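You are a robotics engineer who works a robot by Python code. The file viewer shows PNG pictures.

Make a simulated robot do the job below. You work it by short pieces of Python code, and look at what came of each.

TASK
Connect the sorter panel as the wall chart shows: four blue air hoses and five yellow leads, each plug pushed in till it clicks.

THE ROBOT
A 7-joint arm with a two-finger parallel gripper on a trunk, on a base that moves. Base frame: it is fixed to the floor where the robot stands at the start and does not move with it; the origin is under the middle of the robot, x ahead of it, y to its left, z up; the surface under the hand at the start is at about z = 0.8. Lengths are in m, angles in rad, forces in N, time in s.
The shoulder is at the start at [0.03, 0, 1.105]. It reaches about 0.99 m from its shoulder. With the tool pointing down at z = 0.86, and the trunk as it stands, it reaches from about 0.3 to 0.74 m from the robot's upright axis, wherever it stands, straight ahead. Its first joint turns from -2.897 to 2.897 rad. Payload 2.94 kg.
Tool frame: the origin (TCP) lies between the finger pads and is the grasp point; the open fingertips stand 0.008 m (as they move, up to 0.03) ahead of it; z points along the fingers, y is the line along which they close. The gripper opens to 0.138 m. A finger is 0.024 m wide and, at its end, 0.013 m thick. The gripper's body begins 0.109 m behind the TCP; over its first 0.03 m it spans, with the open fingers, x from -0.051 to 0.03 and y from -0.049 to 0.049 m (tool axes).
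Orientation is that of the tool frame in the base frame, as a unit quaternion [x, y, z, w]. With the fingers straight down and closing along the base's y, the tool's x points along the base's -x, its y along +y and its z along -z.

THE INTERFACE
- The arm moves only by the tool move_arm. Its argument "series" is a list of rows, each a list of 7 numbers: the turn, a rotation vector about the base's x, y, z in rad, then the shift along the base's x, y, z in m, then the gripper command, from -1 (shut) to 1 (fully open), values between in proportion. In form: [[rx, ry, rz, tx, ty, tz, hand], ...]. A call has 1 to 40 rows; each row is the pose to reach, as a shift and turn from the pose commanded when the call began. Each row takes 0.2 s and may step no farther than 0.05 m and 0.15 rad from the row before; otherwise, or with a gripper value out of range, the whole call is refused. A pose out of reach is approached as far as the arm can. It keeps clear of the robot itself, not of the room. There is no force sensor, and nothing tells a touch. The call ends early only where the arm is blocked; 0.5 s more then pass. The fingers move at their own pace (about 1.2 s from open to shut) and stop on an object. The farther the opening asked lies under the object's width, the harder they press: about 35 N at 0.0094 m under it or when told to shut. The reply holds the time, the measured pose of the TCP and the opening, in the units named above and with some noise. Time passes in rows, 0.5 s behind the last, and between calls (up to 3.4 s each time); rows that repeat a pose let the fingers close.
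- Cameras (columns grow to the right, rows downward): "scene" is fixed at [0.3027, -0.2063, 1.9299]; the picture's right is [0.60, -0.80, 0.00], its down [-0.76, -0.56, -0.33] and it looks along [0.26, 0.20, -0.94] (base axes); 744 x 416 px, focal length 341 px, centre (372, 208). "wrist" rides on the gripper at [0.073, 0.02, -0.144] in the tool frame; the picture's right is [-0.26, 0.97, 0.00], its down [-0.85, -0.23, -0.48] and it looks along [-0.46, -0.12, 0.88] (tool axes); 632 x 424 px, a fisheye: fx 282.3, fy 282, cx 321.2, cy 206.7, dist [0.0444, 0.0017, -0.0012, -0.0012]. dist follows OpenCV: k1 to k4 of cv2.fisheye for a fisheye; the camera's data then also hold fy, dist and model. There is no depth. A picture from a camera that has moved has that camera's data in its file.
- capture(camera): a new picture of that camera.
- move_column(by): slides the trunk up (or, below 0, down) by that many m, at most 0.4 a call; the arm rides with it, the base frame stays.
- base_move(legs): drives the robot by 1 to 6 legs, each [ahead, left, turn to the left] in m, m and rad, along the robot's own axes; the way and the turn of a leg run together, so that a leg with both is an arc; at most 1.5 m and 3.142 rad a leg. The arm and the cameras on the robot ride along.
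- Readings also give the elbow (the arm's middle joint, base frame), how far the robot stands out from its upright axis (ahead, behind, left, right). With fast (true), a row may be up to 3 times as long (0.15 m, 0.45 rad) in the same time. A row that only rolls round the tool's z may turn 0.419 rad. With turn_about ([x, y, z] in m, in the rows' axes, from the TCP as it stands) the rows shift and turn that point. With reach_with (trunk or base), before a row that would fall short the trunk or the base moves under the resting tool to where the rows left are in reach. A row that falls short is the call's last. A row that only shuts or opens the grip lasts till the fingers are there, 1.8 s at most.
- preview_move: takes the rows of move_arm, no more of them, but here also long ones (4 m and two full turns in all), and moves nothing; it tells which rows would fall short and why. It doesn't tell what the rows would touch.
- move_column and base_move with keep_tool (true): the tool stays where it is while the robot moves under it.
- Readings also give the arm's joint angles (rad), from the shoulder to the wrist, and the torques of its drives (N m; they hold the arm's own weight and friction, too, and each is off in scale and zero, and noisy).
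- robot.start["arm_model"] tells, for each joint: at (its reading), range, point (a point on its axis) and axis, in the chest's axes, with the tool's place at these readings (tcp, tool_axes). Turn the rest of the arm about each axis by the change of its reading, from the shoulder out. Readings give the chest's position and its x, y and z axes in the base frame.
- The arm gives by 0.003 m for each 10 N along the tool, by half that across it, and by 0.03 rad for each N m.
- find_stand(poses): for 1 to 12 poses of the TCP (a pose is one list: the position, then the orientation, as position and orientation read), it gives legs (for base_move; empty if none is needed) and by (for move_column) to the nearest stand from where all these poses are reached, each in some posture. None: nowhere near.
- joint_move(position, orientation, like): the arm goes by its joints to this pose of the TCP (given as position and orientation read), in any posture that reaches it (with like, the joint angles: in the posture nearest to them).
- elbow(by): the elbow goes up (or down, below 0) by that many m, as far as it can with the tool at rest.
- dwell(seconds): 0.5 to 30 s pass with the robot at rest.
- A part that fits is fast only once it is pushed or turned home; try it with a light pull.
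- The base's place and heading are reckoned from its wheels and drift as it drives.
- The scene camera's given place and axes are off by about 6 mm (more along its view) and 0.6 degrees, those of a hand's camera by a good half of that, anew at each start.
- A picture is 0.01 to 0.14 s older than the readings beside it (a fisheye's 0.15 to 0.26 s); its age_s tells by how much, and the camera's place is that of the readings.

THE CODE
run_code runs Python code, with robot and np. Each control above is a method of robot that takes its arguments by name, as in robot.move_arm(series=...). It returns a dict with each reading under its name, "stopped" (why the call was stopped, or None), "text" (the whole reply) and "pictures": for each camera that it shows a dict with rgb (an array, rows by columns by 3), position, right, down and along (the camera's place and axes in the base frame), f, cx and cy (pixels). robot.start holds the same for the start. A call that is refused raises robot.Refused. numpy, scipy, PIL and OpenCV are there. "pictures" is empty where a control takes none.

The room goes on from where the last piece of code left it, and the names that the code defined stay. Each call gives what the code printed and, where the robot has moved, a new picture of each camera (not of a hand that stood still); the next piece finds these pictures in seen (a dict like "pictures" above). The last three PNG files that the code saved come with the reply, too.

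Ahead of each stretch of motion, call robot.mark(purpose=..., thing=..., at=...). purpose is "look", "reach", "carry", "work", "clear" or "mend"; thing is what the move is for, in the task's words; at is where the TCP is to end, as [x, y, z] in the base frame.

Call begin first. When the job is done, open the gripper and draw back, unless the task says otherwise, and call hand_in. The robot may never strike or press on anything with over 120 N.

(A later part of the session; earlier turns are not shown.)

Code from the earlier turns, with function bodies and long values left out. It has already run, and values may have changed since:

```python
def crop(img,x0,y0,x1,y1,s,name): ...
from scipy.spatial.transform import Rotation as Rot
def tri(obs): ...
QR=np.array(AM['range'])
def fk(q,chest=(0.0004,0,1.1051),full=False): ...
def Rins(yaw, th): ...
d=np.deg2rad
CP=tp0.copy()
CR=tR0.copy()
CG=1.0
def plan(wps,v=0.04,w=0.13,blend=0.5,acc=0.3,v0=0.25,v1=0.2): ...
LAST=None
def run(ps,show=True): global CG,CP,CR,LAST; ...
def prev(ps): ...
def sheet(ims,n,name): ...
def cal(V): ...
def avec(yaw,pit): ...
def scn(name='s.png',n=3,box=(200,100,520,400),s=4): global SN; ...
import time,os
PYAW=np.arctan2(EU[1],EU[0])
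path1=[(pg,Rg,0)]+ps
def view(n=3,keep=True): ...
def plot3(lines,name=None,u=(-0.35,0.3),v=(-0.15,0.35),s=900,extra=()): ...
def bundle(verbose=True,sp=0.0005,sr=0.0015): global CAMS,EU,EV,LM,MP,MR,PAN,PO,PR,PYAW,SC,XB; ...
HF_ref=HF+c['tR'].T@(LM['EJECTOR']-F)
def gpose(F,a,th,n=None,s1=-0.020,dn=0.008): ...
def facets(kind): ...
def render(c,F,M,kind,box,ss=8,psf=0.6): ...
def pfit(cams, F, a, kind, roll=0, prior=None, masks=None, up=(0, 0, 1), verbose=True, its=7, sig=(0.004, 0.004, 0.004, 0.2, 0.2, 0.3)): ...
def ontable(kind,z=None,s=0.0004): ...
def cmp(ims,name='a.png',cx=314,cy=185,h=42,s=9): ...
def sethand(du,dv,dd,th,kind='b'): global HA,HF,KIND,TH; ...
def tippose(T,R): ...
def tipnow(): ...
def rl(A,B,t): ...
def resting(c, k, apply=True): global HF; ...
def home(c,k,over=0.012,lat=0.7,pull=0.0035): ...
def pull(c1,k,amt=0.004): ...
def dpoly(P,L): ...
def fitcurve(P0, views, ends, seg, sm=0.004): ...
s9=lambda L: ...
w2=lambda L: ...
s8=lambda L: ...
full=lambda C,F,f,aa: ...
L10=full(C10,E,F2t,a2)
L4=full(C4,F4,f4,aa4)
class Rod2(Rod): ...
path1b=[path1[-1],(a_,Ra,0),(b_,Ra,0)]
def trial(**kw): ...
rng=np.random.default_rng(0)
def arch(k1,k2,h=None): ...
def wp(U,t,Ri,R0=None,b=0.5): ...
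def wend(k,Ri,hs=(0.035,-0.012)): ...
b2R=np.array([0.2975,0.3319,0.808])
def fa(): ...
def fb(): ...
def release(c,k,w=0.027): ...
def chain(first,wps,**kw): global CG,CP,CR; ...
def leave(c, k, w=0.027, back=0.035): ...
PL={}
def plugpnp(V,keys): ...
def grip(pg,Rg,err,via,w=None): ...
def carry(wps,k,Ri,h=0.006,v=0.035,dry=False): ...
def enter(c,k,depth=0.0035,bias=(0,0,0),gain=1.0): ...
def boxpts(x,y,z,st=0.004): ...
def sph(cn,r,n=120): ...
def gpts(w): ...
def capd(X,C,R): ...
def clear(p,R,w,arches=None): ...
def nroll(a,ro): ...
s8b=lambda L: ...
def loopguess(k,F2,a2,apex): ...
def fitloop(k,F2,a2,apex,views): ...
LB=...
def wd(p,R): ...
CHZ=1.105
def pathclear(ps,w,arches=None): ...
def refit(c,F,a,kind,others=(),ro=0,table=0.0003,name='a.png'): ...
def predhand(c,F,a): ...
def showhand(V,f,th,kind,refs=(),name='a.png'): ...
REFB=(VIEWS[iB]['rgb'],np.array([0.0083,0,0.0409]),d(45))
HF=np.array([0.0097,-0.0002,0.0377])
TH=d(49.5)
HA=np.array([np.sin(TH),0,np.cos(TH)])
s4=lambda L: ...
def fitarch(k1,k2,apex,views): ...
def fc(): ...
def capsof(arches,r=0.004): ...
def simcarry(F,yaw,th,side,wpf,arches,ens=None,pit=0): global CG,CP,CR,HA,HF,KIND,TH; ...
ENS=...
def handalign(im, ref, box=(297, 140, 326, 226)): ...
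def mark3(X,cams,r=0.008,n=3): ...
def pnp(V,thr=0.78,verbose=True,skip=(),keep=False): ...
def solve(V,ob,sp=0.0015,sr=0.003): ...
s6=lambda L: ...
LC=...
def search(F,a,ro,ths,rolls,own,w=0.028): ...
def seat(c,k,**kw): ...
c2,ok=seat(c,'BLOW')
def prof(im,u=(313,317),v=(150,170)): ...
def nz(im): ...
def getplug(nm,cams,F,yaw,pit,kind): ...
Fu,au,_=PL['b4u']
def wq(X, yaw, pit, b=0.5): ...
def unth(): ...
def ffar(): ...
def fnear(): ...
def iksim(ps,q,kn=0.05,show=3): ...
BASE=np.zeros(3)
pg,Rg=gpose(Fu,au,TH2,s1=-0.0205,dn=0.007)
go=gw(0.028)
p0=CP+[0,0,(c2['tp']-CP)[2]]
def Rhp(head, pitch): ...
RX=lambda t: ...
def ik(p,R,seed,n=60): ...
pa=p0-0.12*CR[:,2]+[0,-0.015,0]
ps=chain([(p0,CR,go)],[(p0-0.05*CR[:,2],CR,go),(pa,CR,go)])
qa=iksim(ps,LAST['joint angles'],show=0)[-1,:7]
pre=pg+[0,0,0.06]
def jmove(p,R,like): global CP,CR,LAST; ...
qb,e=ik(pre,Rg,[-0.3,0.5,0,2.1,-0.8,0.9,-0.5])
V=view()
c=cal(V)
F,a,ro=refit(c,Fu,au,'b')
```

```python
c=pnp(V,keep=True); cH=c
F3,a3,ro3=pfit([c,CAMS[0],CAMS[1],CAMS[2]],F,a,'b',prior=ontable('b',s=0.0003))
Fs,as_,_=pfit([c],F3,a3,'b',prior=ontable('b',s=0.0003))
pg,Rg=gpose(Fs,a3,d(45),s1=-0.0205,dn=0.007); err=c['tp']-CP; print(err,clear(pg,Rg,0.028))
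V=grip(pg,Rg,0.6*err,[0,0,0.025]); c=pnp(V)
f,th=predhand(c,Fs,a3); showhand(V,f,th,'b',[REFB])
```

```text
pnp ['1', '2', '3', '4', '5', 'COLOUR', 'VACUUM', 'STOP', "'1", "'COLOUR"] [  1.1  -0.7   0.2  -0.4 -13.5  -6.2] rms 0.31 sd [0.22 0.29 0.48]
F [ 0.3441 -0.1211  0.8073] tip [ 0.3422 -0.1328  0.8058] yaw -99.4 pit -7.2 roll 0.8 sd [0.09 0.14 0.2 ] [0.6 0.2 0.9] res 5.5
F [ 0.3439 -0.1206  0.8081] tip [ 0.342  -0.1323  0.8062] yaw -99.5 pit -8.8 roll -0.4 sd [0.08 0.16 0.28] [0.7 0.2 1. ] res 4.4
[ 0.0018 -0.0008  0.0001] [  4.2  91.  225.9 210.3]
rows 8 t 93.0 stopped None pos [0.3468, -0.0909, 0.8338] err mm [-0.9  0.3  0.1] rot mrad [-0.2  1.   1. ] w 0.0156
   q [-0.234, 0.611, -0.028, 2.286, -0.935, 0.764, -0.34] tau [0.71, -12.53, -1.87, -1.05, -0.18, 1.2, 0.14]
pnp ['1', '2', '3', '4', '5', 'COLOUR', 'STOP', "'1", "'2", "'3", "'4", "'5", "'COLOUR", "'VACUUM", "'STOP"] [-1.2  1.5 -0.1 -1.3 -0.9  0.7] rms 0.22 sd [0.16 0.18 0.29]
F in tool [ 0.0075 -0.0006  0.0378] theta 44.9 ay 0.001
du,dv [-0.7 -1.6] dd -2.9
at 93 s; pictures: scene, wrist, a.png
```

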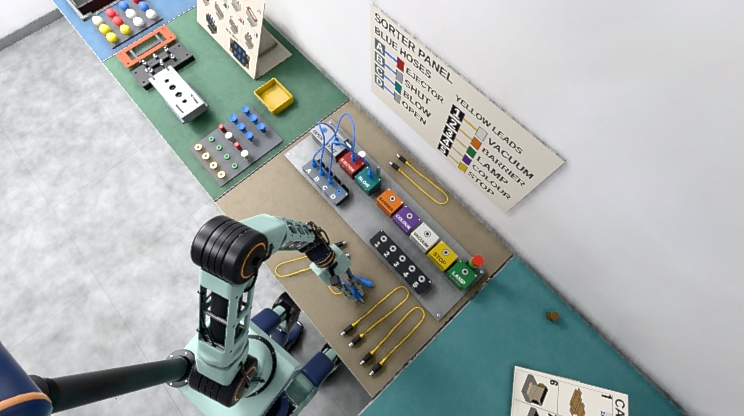

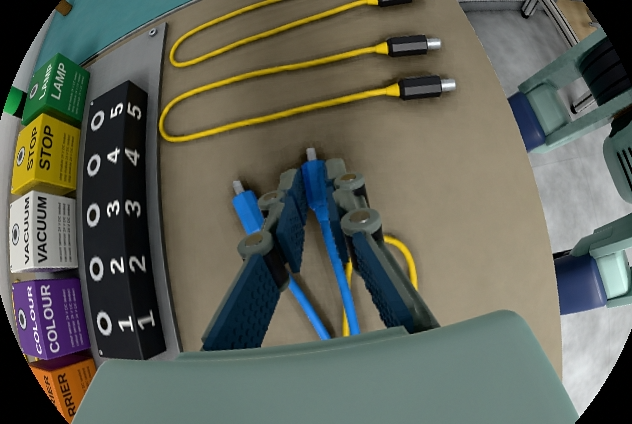

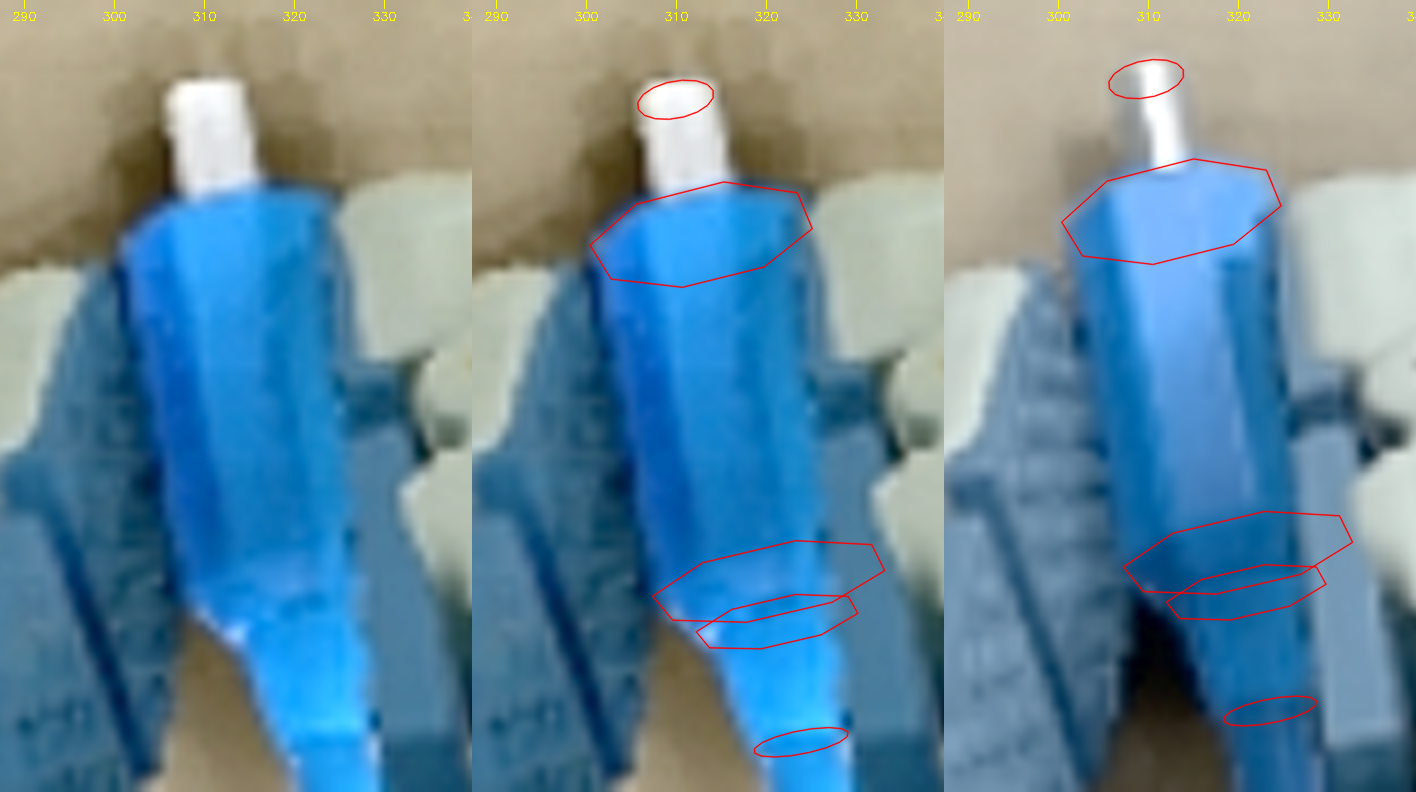

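```python
sethand(-0.8,-1.6,-0.0027,d(44.7))
wps=[wq([0.343,-0.12,0.845],d(-98),d(-14)),wq([0.338,0.10,0.86],d(-99),d(-24))]
ps=plan(wps,v=0.028); print(len(ps),prev(ps))
robot.mark(purpose='carry',thing='fourth blue air hose out of the heap',at=wps[-1][0].tolist())
run(ps); V=view(); scn(box=(220,160,430,380),s=5)
```

```text
HF [ 0.0075 -0.0001  0.038 ] tip [ 0.0159 -0.0001  0.0465]
12 every row is in reach
rows 12 t 95.8 stopped None pos [0.3426, 0.132, 0.8962] err mm [-0.3  0.6 -1.4] rot mrad [-2.1 -3.   2.2] w 0.0156
   q [-0.367, 0.426, 0.284, 2.135, -0.476, 0.932, -0.422] tau [0.76, -11.7, -0.26, -3.68, -0.12, 0.69, 0.14]
at 96 s; pictures: scene, wrist, s.png
```

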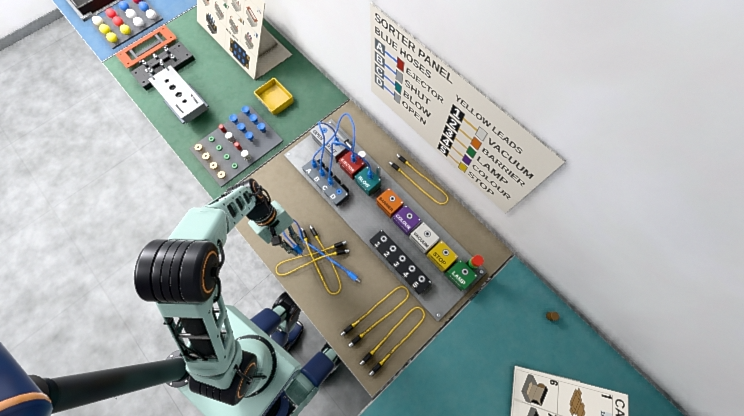

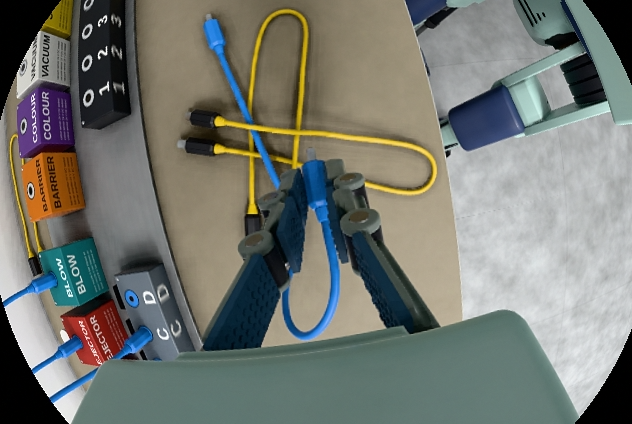

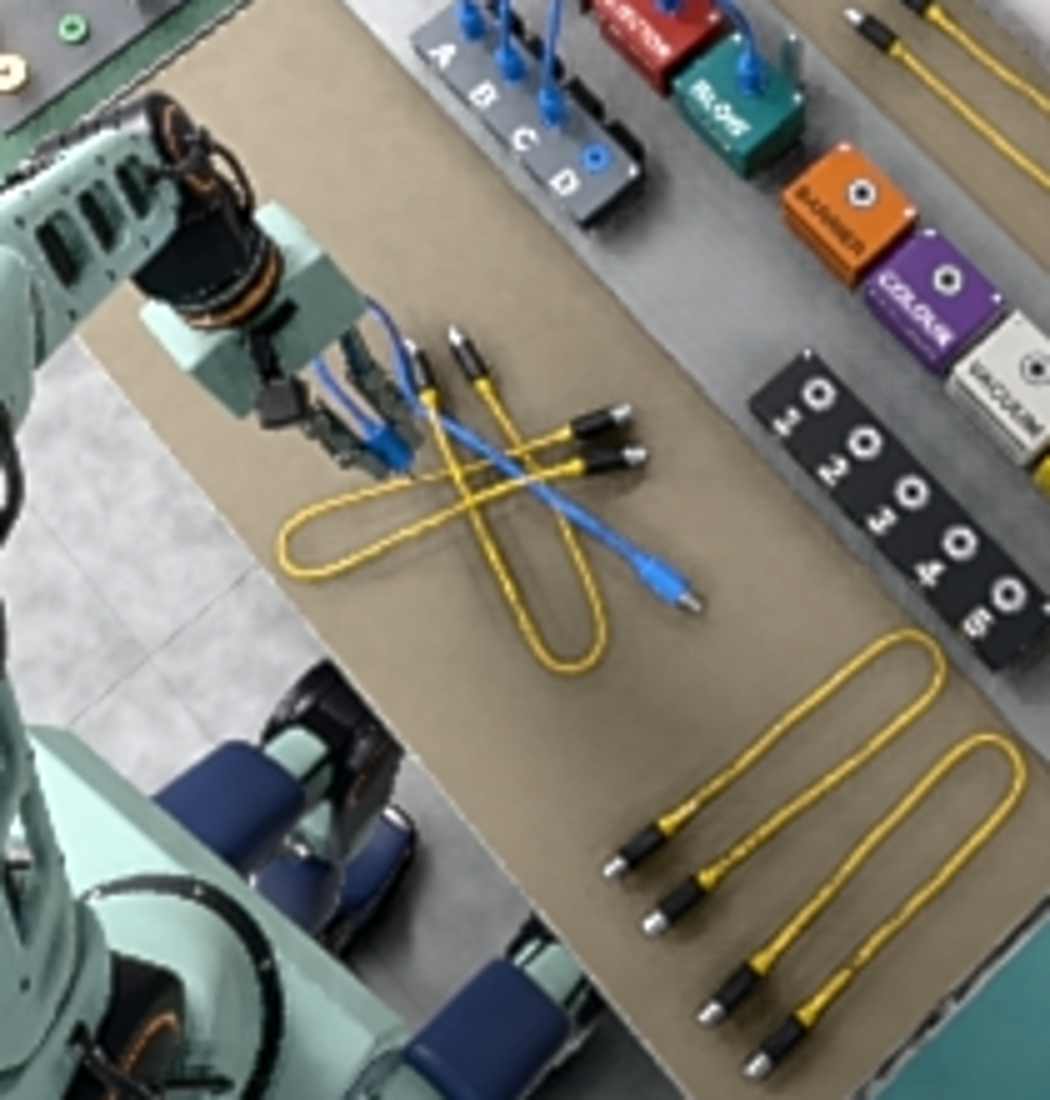

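```python
def mkpath(F,yaw,th,wpf,pit=0):
    global CP,CR,CG,HF,HA,TH
    sv=(CP,CR,CG,HF,HA,TH)
    try:
        CP,CR=gpose(F,avec(yaw,pit),th,dn=0.0065); CG=-1; TH=th; HA=np.array([np.sin(th),0,np.cos(th)]); HF=CR.T@(np.asarray(F)-CP)
        return [(CP,CR,-1)]+plan(wpf()),HF.copy(),HA.copy()
    finally: CP,CR,CG,HF,HA,TH=sv
def fC():
    Ri=Rins(PYAW+d(12),TH); return [wp([-0.32,0.215,0.865],0.08,Ri),wp([-0.26,0.045,0.885],0.4,Ri),wp([-0.09,0.038,0.895],0.9,Ri)]+wend('C',Ri,(0.04,-0.012))
def fB():
    Ri=Rins(PYAW+d(12),TH); return [wp([-0.31,0.122,0.87],0.1,Ri),wp([-0.11,0.115,0.90],0.85,Ri)]+wend('B',Ri,(0.04,-0.012))
pC=mkpath(PL['b1L'][0],d(169.5),d(45),fC); pB=mkpath(b2R,d(169.5),d(45),fB)
rms=lambda A,B:np.sqrt(((A-B)**2).sum(1).mean())
def mkrod(side,kw):
    kw=dict(kw); e2=kw.pop('EI2',0.005); rd=Rod2(side,k2=e2/kw['EI'],neck=0.05/kw['EI'],**kw); return rd
def trial2(kw):
    HA0=np.array([0.6415,0,0.7671]); rd=mkrod(1,kw).drive(path1,HF_ref,HA0,settle=15,ds=0.005); A=rd.line(); rd.drive(path1b,HF_ref,HA0,settle=15,ds=0.005); B=rd.line()
    C=mkrod(-1,kw).drive(*pC,settle=15,ds=0.005).line(); D=mkrod(1,kw).drive(*pB,settle=15,ds=0.005).line()
    return np.array([rms(A,L4),rms(B,L10),rms(C,LC),rms(D,LB)]),(A,B,C,D)
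R2=[]; t0=time.time()
while time.time()-t0<170:
    if len(R2)<25: kw=dict(EI=10**rng.uniform(-4.3,-3.1),ty=10**rng.uniform(-3,-2),mp=rng.uniform(0.002,0.012),mu=rng.uniform(0.2,0.9),tw=1.0)
    else:
        R2.sort(key=lambda r:r[1].sum()); b=R2[rng.integers(0,3)][0]; kw={k:v*np.exp(rng.normal()*0.25) for k,v in b.items()}
    R2.append((kw,)+trial2(kw))
R2.sort(key=lambda r:r[1].sum()); print(len(R2))
for r in R2[:8]: print({k:round(float(v),5) for k,v in r[0].items()},r[1].round(3))
print('elastic',trial2(dict(ENS[0],EI2=0.004))[0])
sheet([plot3([L]+[r[2][i] for r in R2[:3]],u=(-0.2,0.2),s=700) for i,L in enumerate((L4,L10,LC,LB))],2,'a.png')
```

```text
51
{'EI': 0.00069, 'ty': 0.00183, 'mp': 0.01373, 'mu': 0.17627, 'tw': 1.19736} [0.039 0.037 0.042 0.014]
{'EI': 0.00081, 'ty': 0.00153, 'mp': 0.01064, 'mu': 0.22947, 'tw': 1.12785} [0.035 0.056 0.027 0.016]
{'EI': 0.00075, 'ty': 0.00132, 'mp': 0.00938, 'mu': 0.31532, 'tw': 2.07641} [0.042 0.053 0.027 0.017]
{'EI': 0.00078, 'ty': 0.00215, 'mp': 0.00896, 'mu': 0.30673, 'tw': 1.03854} [0.037 0.042 0.048 0.015]
{'EI': 0.00074, 'ty': 0.00178, 'mp': 0.01023, 'mu': 0.36892, 'tw': 1.13475} [0.047 0.045 0.044 0.014]
{'EI': 0.00093, 'ty': 0.00278, 'mp': 0.01119, 'mu': 0.28178, 'tw': 0.93773} [0.036 0.05  0.045 0.02 ]
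{'EI': 0.00067, 'ty': 0.00115, 'mp': 0.00665, 'mu': 0.49636, 'tw': 1.34446} [0.052 0.048 0.038 0.013]
{'EI': 0.00064, 'ty': 0.00135, 'mp': 0.00685, 'mu': 0.4611, 'tw': 1.43762} [0.058 0.041 0.048 0.013]
elastic [0.0106 0.0284 0.0499 0.0486]
at 96 s; pictures: a.png
```

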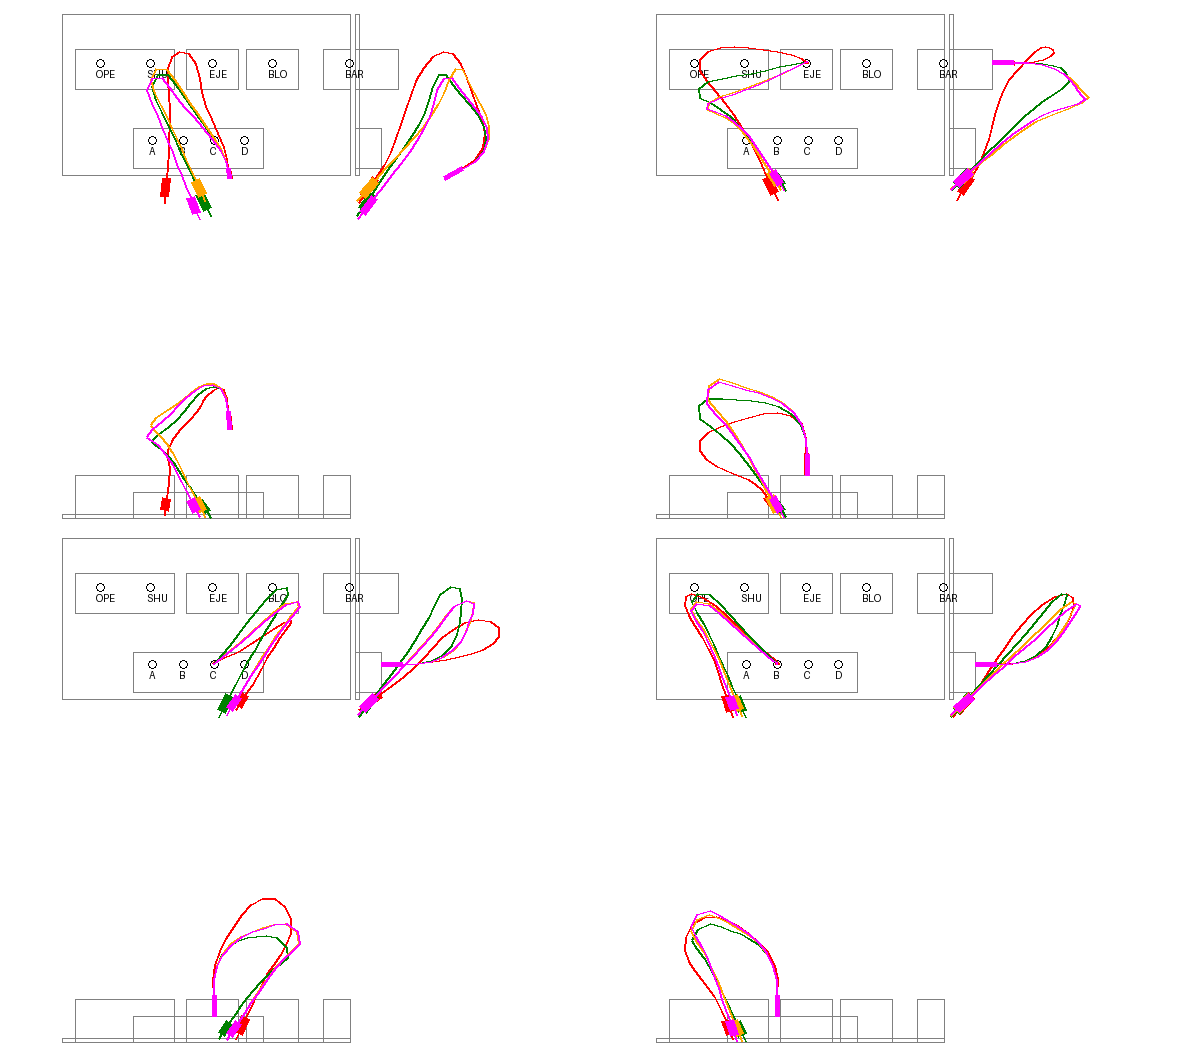

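```python
ENS=[R2[0][0],R2[2][0],dict(ENS[0],EI2=0.004)]
wps=[wq([0.35,0.27,0.885],d(-102),d(-40)),wq([0.385,0.385,0.96],d(-112),d(-62))]
ps=plan(wps,v=0.028); print(len(ps),prev(ps)); pathclear(ps,0.016)
robot.mark(purpose='carry',thing='fourth blue air hose out of the heap',at=wps[-1][0].tolist())
run(ps); V=view(); scn(box=(200,110,430,340),s=5)
```

```text
14 every row is in reach
min clear [finger-box, body-box, plugs, cables] [ 67.8 187.1 204.8 209.5] at [0 0 3 3] of 14 max reach 0.482
rows 14 t 99.1 stopped None pos [0.3858, 0.3872, 1.0094] err mm [0.2 0.4 0.2] rot mrad [-3.7  0.8  1.4] w 0.0155
   q [-0.372, 0.346, 0.478, 1.845, -0.077, 0.717, -0.333] tau [1.08, -12.82, 0.46, -6.27, 0.25, -0.51, 0.15]
at 99 s; pictures: scene, wrist, s.png
```

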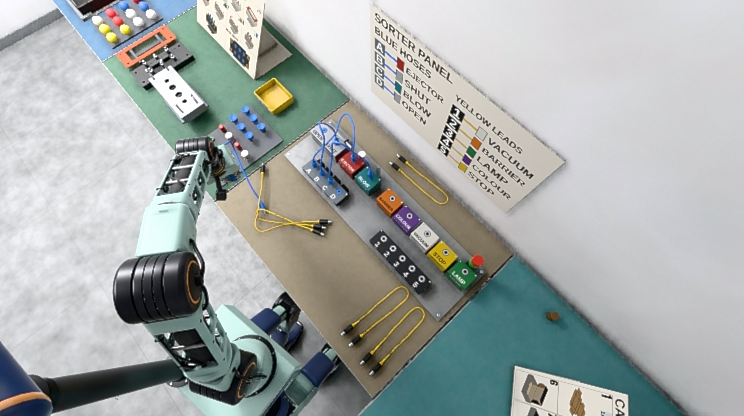

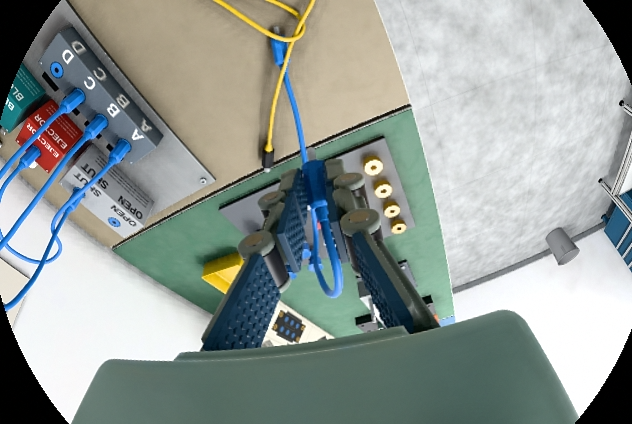

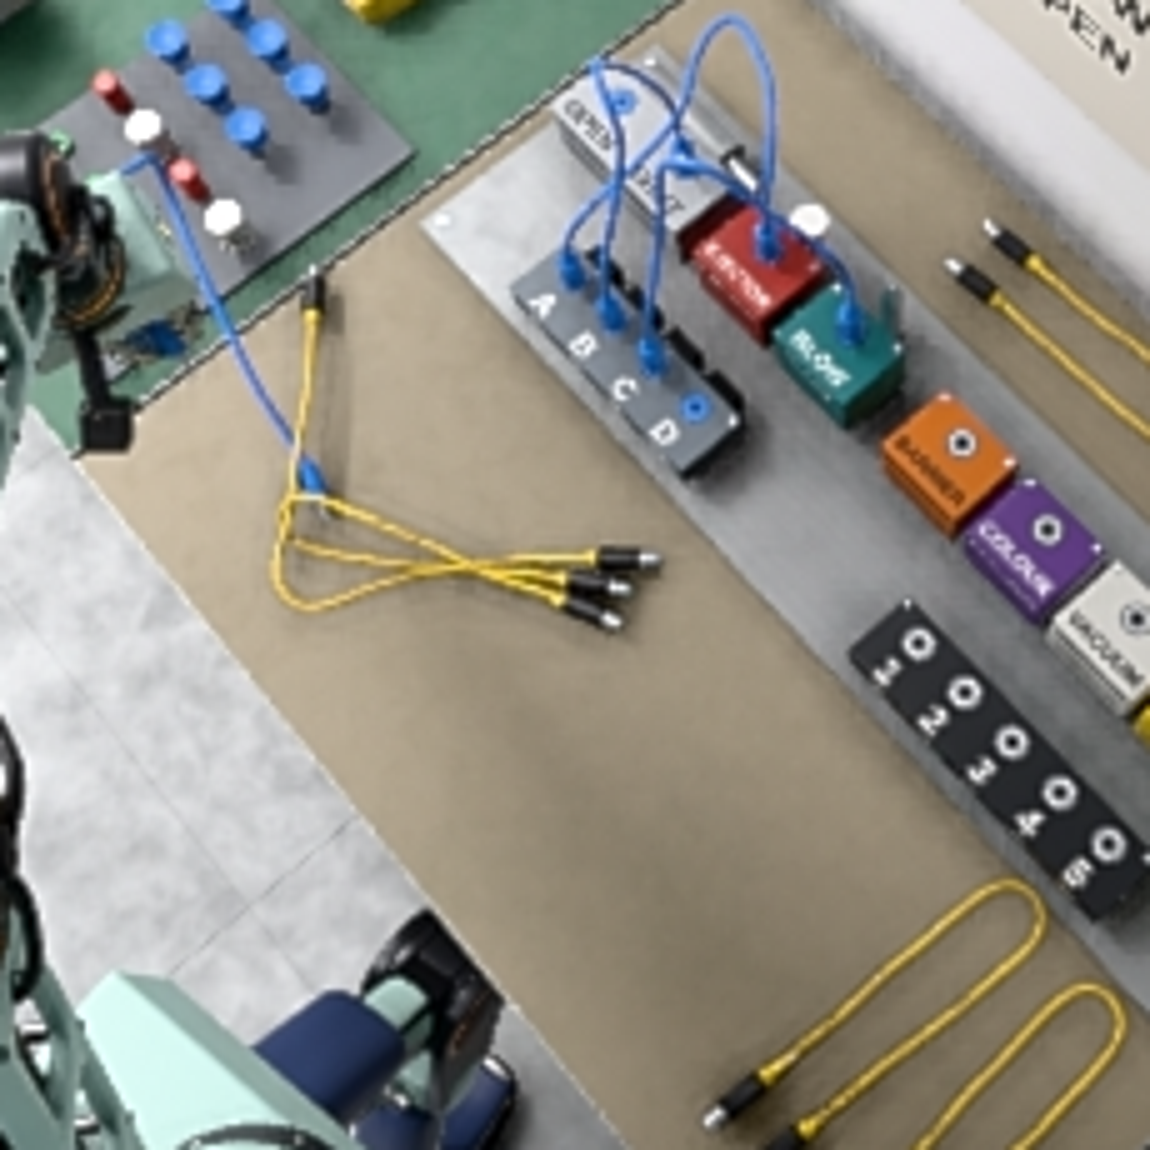

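```python
c=pnp(V); crop(V['rgb'],190,0,350,180,6,'a.png'); crop(SN['rgb'],240,155,340,245,11,'b.png')
print(tri([(c,np.array([279,50.])),(SN,np.array([262,204.5]))]),tri([(c,np.array([268,160.])),(SN,np.array([262.5,168.5]))]))
```

```text
no sockets seen
(array([0.3865, 0.3409, 0.8189]), [array([-0.8,  1.3]), array([-0.2,  0.4])]) (array([0.4914, 0.4398, 0.8139]), [array([-0.6, -1.7]), array([-0.4, -0.6])])
at 99 s; pictures: a.png, b.png
```

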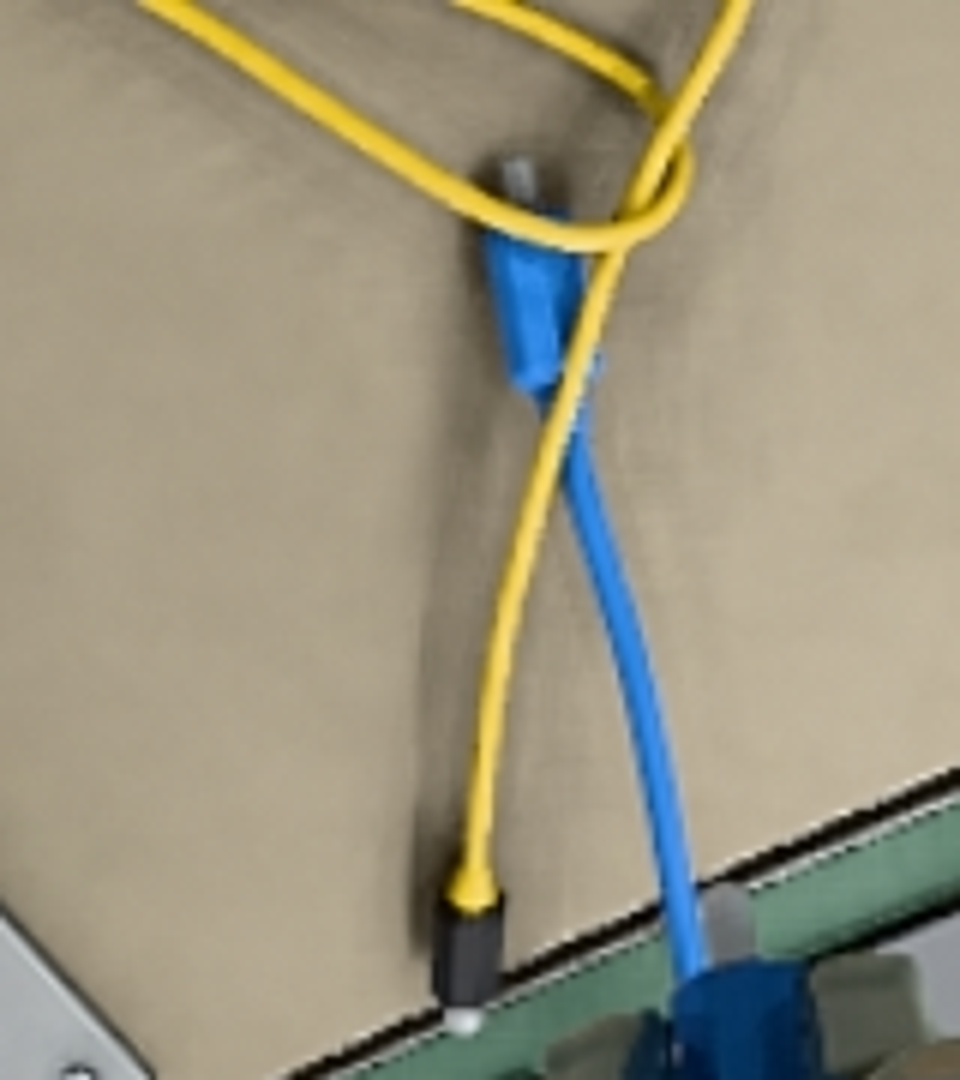

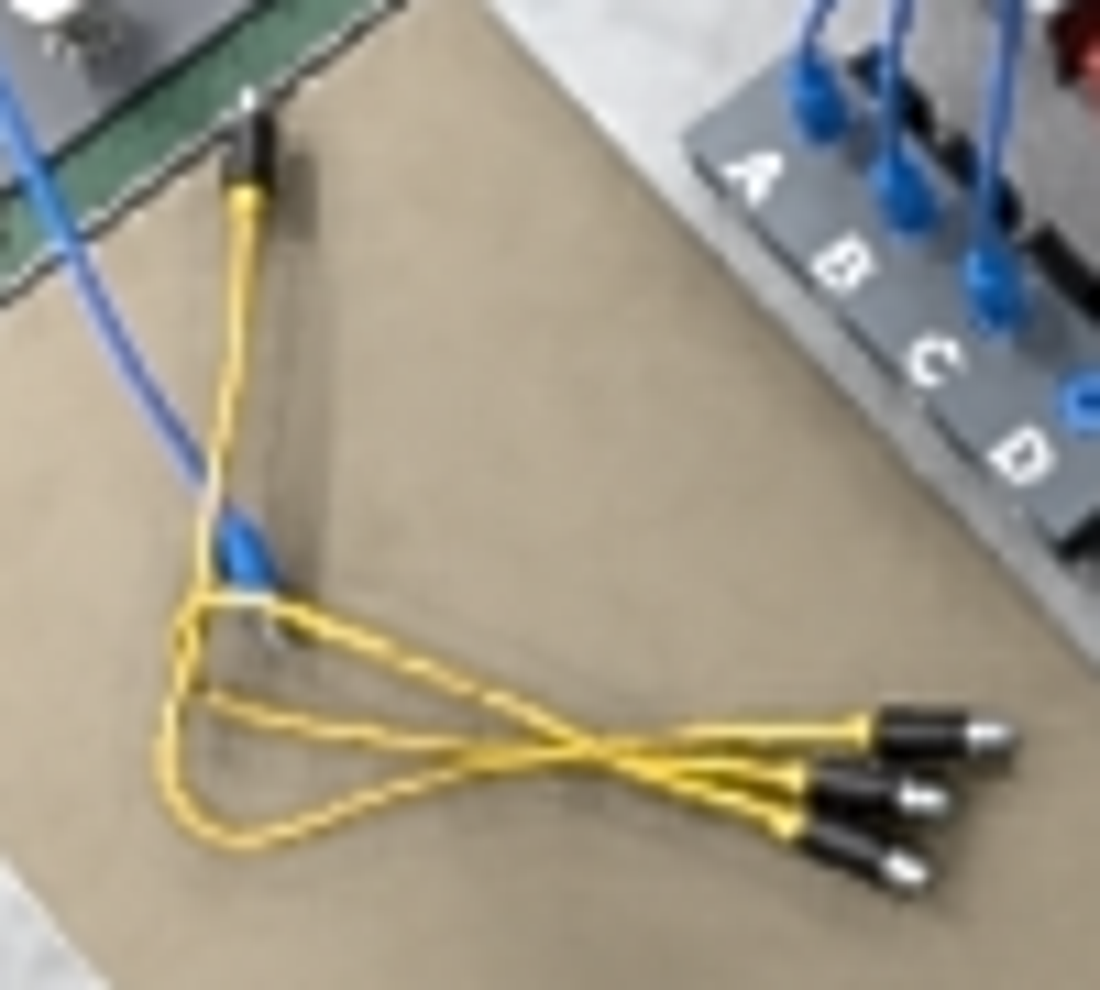

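```python
import inspect, time
names=[k for k,v in globals().items() if callable(v) and getattr(v,'__module__',None) in (None,'__main__','builtins') and not k.startswith('_')]
scn('s.png',box=(180,90,520,400),s=4)
V=view()
from PIL import Image
Image.fromarray(np.clip(V['rgb'],0,255).astype(np.uint8)).resize((1264,848),Image.LANCZOS).save('w.png')
```

```text
at 99 s; pictures: s.png, w.png
```

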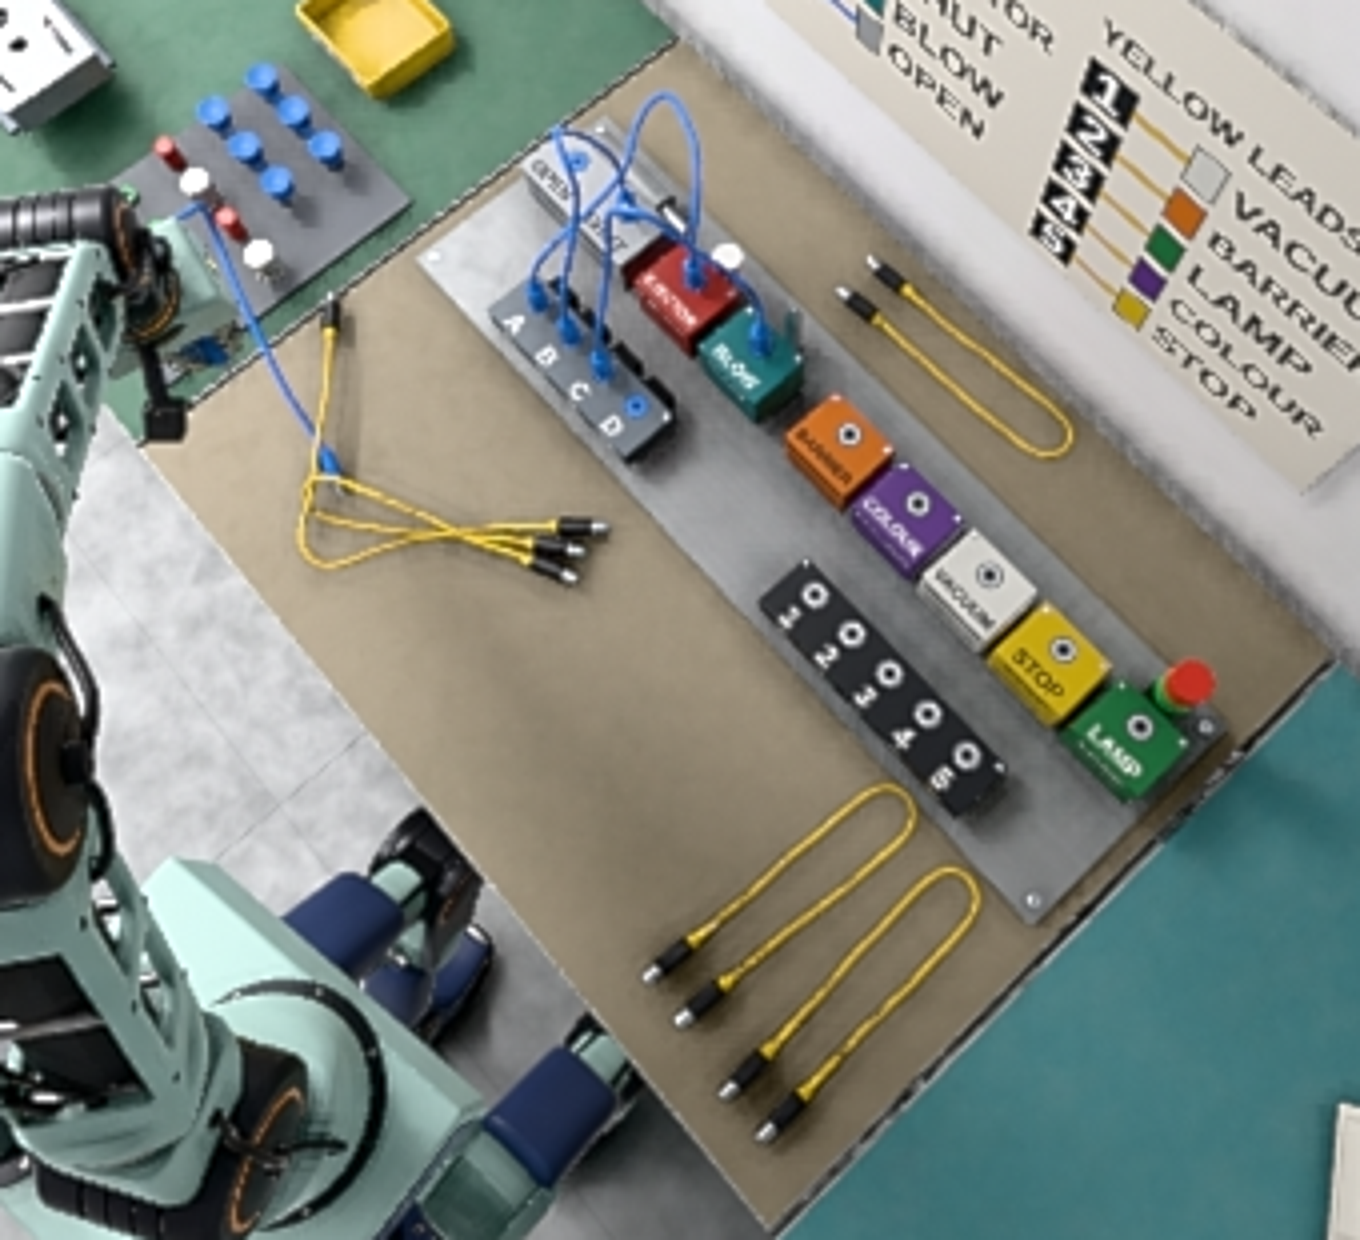

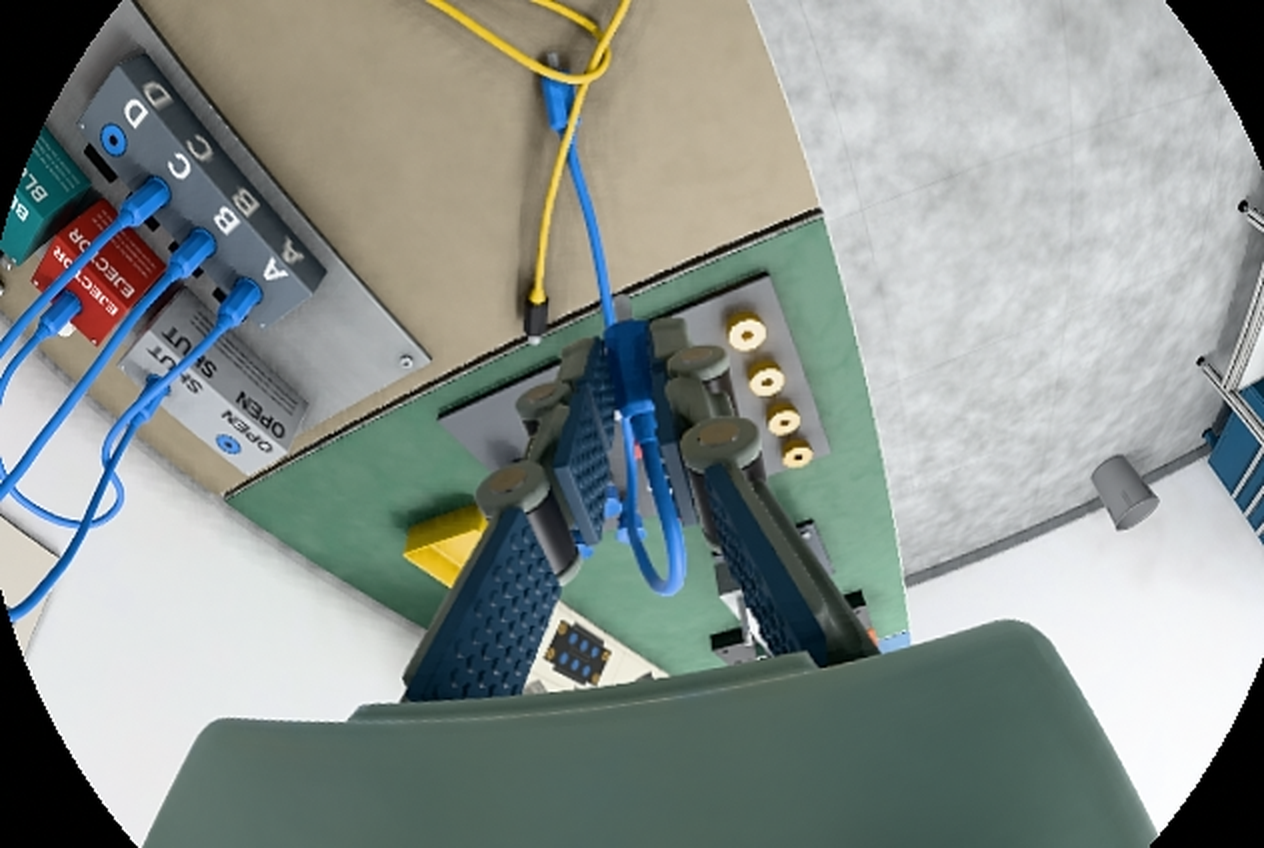

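```python
print(tipnow())
w1=wq(np.array([0.388,0.415,1.01]),d(-112),d(-62)); w2_=wq(np.array([0.385,0.41,1.085]),d(-118),d(-62))
ps=plan([w1,w2_],v=0.025); print(len(ps),prev(ps)); pathclear(ps,0.016)
o=iksim(ps,LAST['joint angles'])
robot.mark(purpose='carry',thing='blue air hose plug to socket D',at=w2_[0].tolist())
run(ps); V=view(); Image.fromarray(V['rgb']).resize((1264,848),Image.LANCZOS).save('w.png'); scn('s.png',box=(180,90,420,300),s=5)
```

```text
[0.385 0.385 0.96 ]
9 every row is in reach
min clear [finger-box, body-box, plugs, cables] [182.8 308.7 238.9 242.9] at [0 0 0 0] of 9 max reach 0.551
[[-0.38  0.34  0.47  1.84 -0.07  0.72 -0.33  0.  ]
 [-0.45  0.33  0.43  1.71 -0.06  0.86 -0.3   0.  ]
 [-0.51  0.27  0.39  1.6  -0.04  1.01 -0.22  0.  ]]
[-0.53  0.26  0.36  1.57 -0.03  1.04 -0.21  0.  ]
rows 9 t 101.4 stopped None pos [0.3857, 0.4116, 1.1336] err mm [-0.1 -0.1 -0.6] rot mrad [-0.1  1.3 -1.8] w 0.0155
   q [-0.436, 0.267, 0.475, 1.569, -0.072, 1.049, -0.176] tau [0.96, -12.45, -0.02, -7.1, 0.16, -0.58, 0.14]
at 106 s; pictures: scene, wrist, w.png, s.png
```

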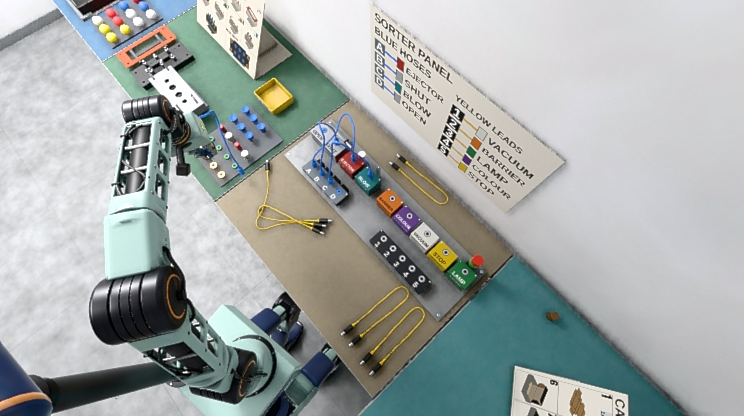

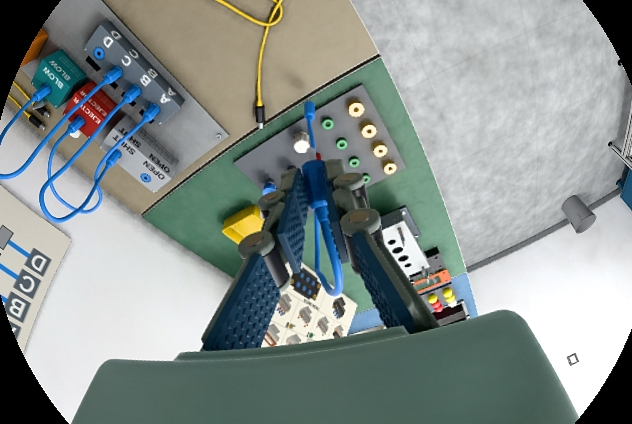

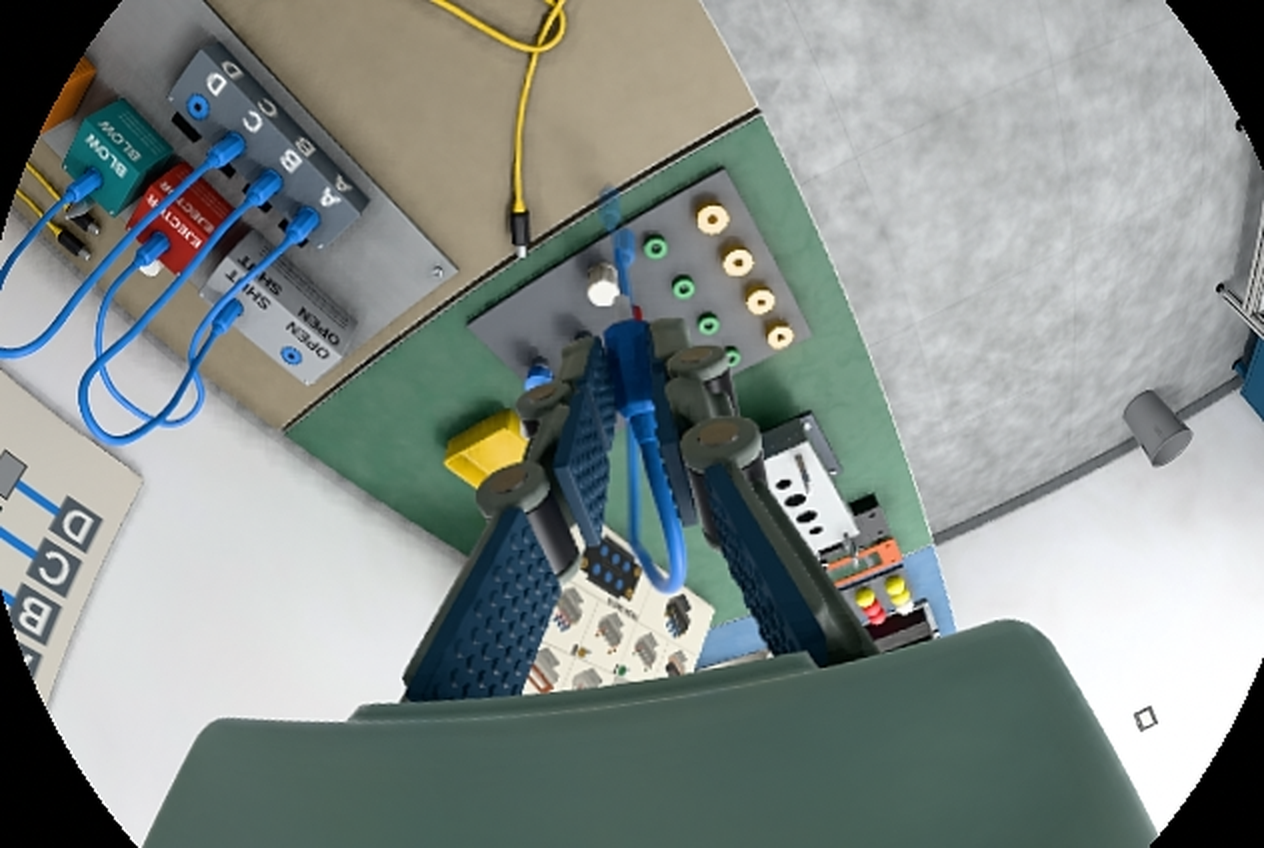

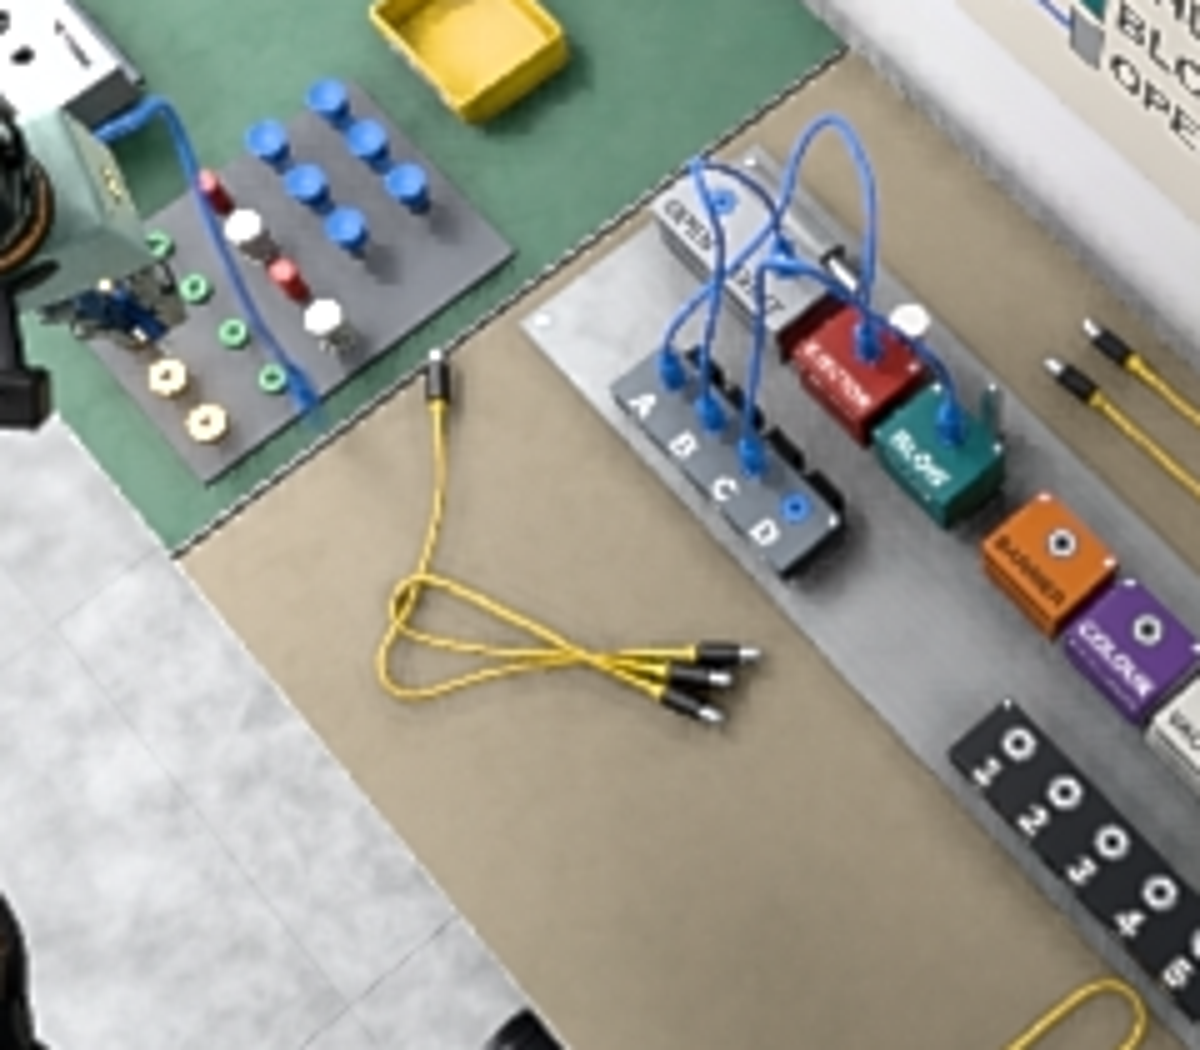

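```python
V=view(n=1); c=pnp(V); scn('s.png',n=1,box=(180,90,300,210),s=9)
Image.fromarray(V['rgb']).crop((250,60,390,330)).resize((560,1080),Image.BICUBIC).save('w.png')
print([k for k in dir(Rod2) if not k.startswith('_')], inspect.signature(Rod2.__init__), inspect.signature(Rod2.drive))
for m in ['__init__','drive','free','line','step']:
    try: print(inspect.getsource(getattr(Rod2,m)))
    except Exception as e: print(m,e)
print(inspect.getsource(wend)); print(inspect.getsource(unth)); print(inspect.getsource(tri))
```

```text
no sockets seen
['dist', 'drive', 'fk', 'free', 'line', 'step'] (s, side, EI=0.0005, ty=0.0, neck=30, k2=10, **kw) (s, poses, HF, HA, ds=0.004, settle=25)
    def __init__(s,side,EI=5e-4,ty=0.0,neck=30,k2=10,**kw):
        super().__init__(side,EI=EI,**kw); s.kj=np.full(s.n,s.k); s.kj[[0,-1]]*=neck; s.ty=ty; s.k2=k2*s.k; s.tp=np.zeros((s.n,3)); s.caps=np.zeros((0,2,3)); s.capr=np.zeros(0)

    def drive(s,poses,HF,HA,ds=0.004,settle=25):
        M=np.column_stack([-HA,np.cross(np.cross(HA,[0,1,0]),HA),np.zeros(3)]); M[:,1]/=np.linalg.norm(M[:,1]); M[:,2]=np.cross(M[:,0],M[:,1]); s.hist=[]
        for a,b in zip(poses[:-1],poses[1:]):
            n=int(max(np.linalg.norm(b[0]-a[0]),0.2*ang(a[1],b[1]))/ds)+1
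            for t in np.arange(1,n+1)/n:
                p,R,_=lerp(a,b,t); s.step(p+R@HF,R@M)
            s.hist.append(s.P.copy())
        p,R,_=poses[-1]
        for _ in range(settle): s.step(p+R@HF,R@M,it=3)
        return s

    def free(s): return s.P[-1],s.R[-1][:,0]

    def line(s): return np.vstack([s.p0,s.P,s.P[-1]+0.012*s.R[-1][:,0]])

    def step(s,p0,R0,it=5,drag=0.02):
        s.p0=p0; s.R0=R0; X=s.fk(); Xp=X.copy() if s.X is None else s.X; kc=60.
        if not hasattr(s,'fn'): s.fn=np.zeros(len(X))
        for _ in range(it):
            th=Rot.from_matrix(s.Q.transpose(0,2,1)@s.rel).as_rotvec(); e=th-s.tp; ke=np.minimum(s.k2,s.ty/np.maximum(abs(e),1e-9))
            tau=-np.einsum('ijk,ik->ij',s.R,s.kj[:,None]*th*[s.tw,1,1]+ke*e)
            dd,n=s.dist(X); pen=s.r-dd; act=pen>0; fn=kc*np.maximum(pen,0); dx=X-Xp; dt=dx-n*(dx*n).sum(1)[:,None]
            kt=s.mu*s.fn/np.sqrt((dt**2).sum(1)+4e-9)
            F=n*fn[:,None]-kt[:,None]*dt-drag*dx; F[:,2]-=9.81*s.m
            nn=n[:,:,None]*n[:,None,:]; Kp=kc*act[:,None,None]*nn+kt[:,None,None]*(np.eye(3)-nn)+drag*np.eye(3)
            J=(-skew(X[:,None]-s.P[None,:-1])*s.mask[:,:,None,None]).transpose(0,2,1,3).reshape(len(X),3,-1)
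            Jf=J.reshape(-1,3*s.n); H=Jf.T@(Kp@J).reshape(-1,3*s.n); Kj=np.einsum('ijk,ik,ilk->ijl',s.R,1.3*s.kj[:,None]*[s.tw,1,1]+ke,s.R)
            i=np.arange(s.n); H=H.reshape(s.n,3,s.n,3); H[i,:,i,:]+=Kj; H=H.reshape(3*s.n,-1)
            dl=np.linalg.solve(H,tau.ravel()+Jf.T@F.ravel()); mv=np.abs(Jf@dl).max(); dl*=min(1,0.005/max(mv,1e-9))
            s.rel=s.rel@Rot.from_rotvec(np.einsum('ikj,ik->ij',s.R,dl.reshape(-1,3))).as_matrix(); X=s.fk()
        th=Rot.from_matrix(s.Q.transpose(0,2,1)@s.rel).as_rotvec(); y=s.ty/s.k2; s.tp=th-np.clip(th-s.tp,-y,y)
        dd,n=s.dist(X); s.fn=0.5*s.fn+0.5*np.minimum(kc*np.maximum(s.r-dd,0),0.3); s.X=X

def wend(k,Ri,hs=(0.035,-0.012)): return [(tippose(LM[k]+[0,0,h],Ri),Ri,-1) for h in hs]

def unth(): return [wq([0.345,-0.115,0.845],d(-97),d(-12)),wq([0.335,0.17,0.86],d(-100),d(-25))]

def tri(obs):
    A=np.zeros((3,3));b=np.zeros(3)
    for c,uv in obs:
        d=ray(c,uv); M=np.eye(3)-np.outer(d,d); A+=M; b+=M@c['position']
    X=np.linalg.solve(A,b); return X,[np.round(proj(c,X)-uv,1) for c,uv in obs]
at 106 s; pictures: s.png, w.png
```

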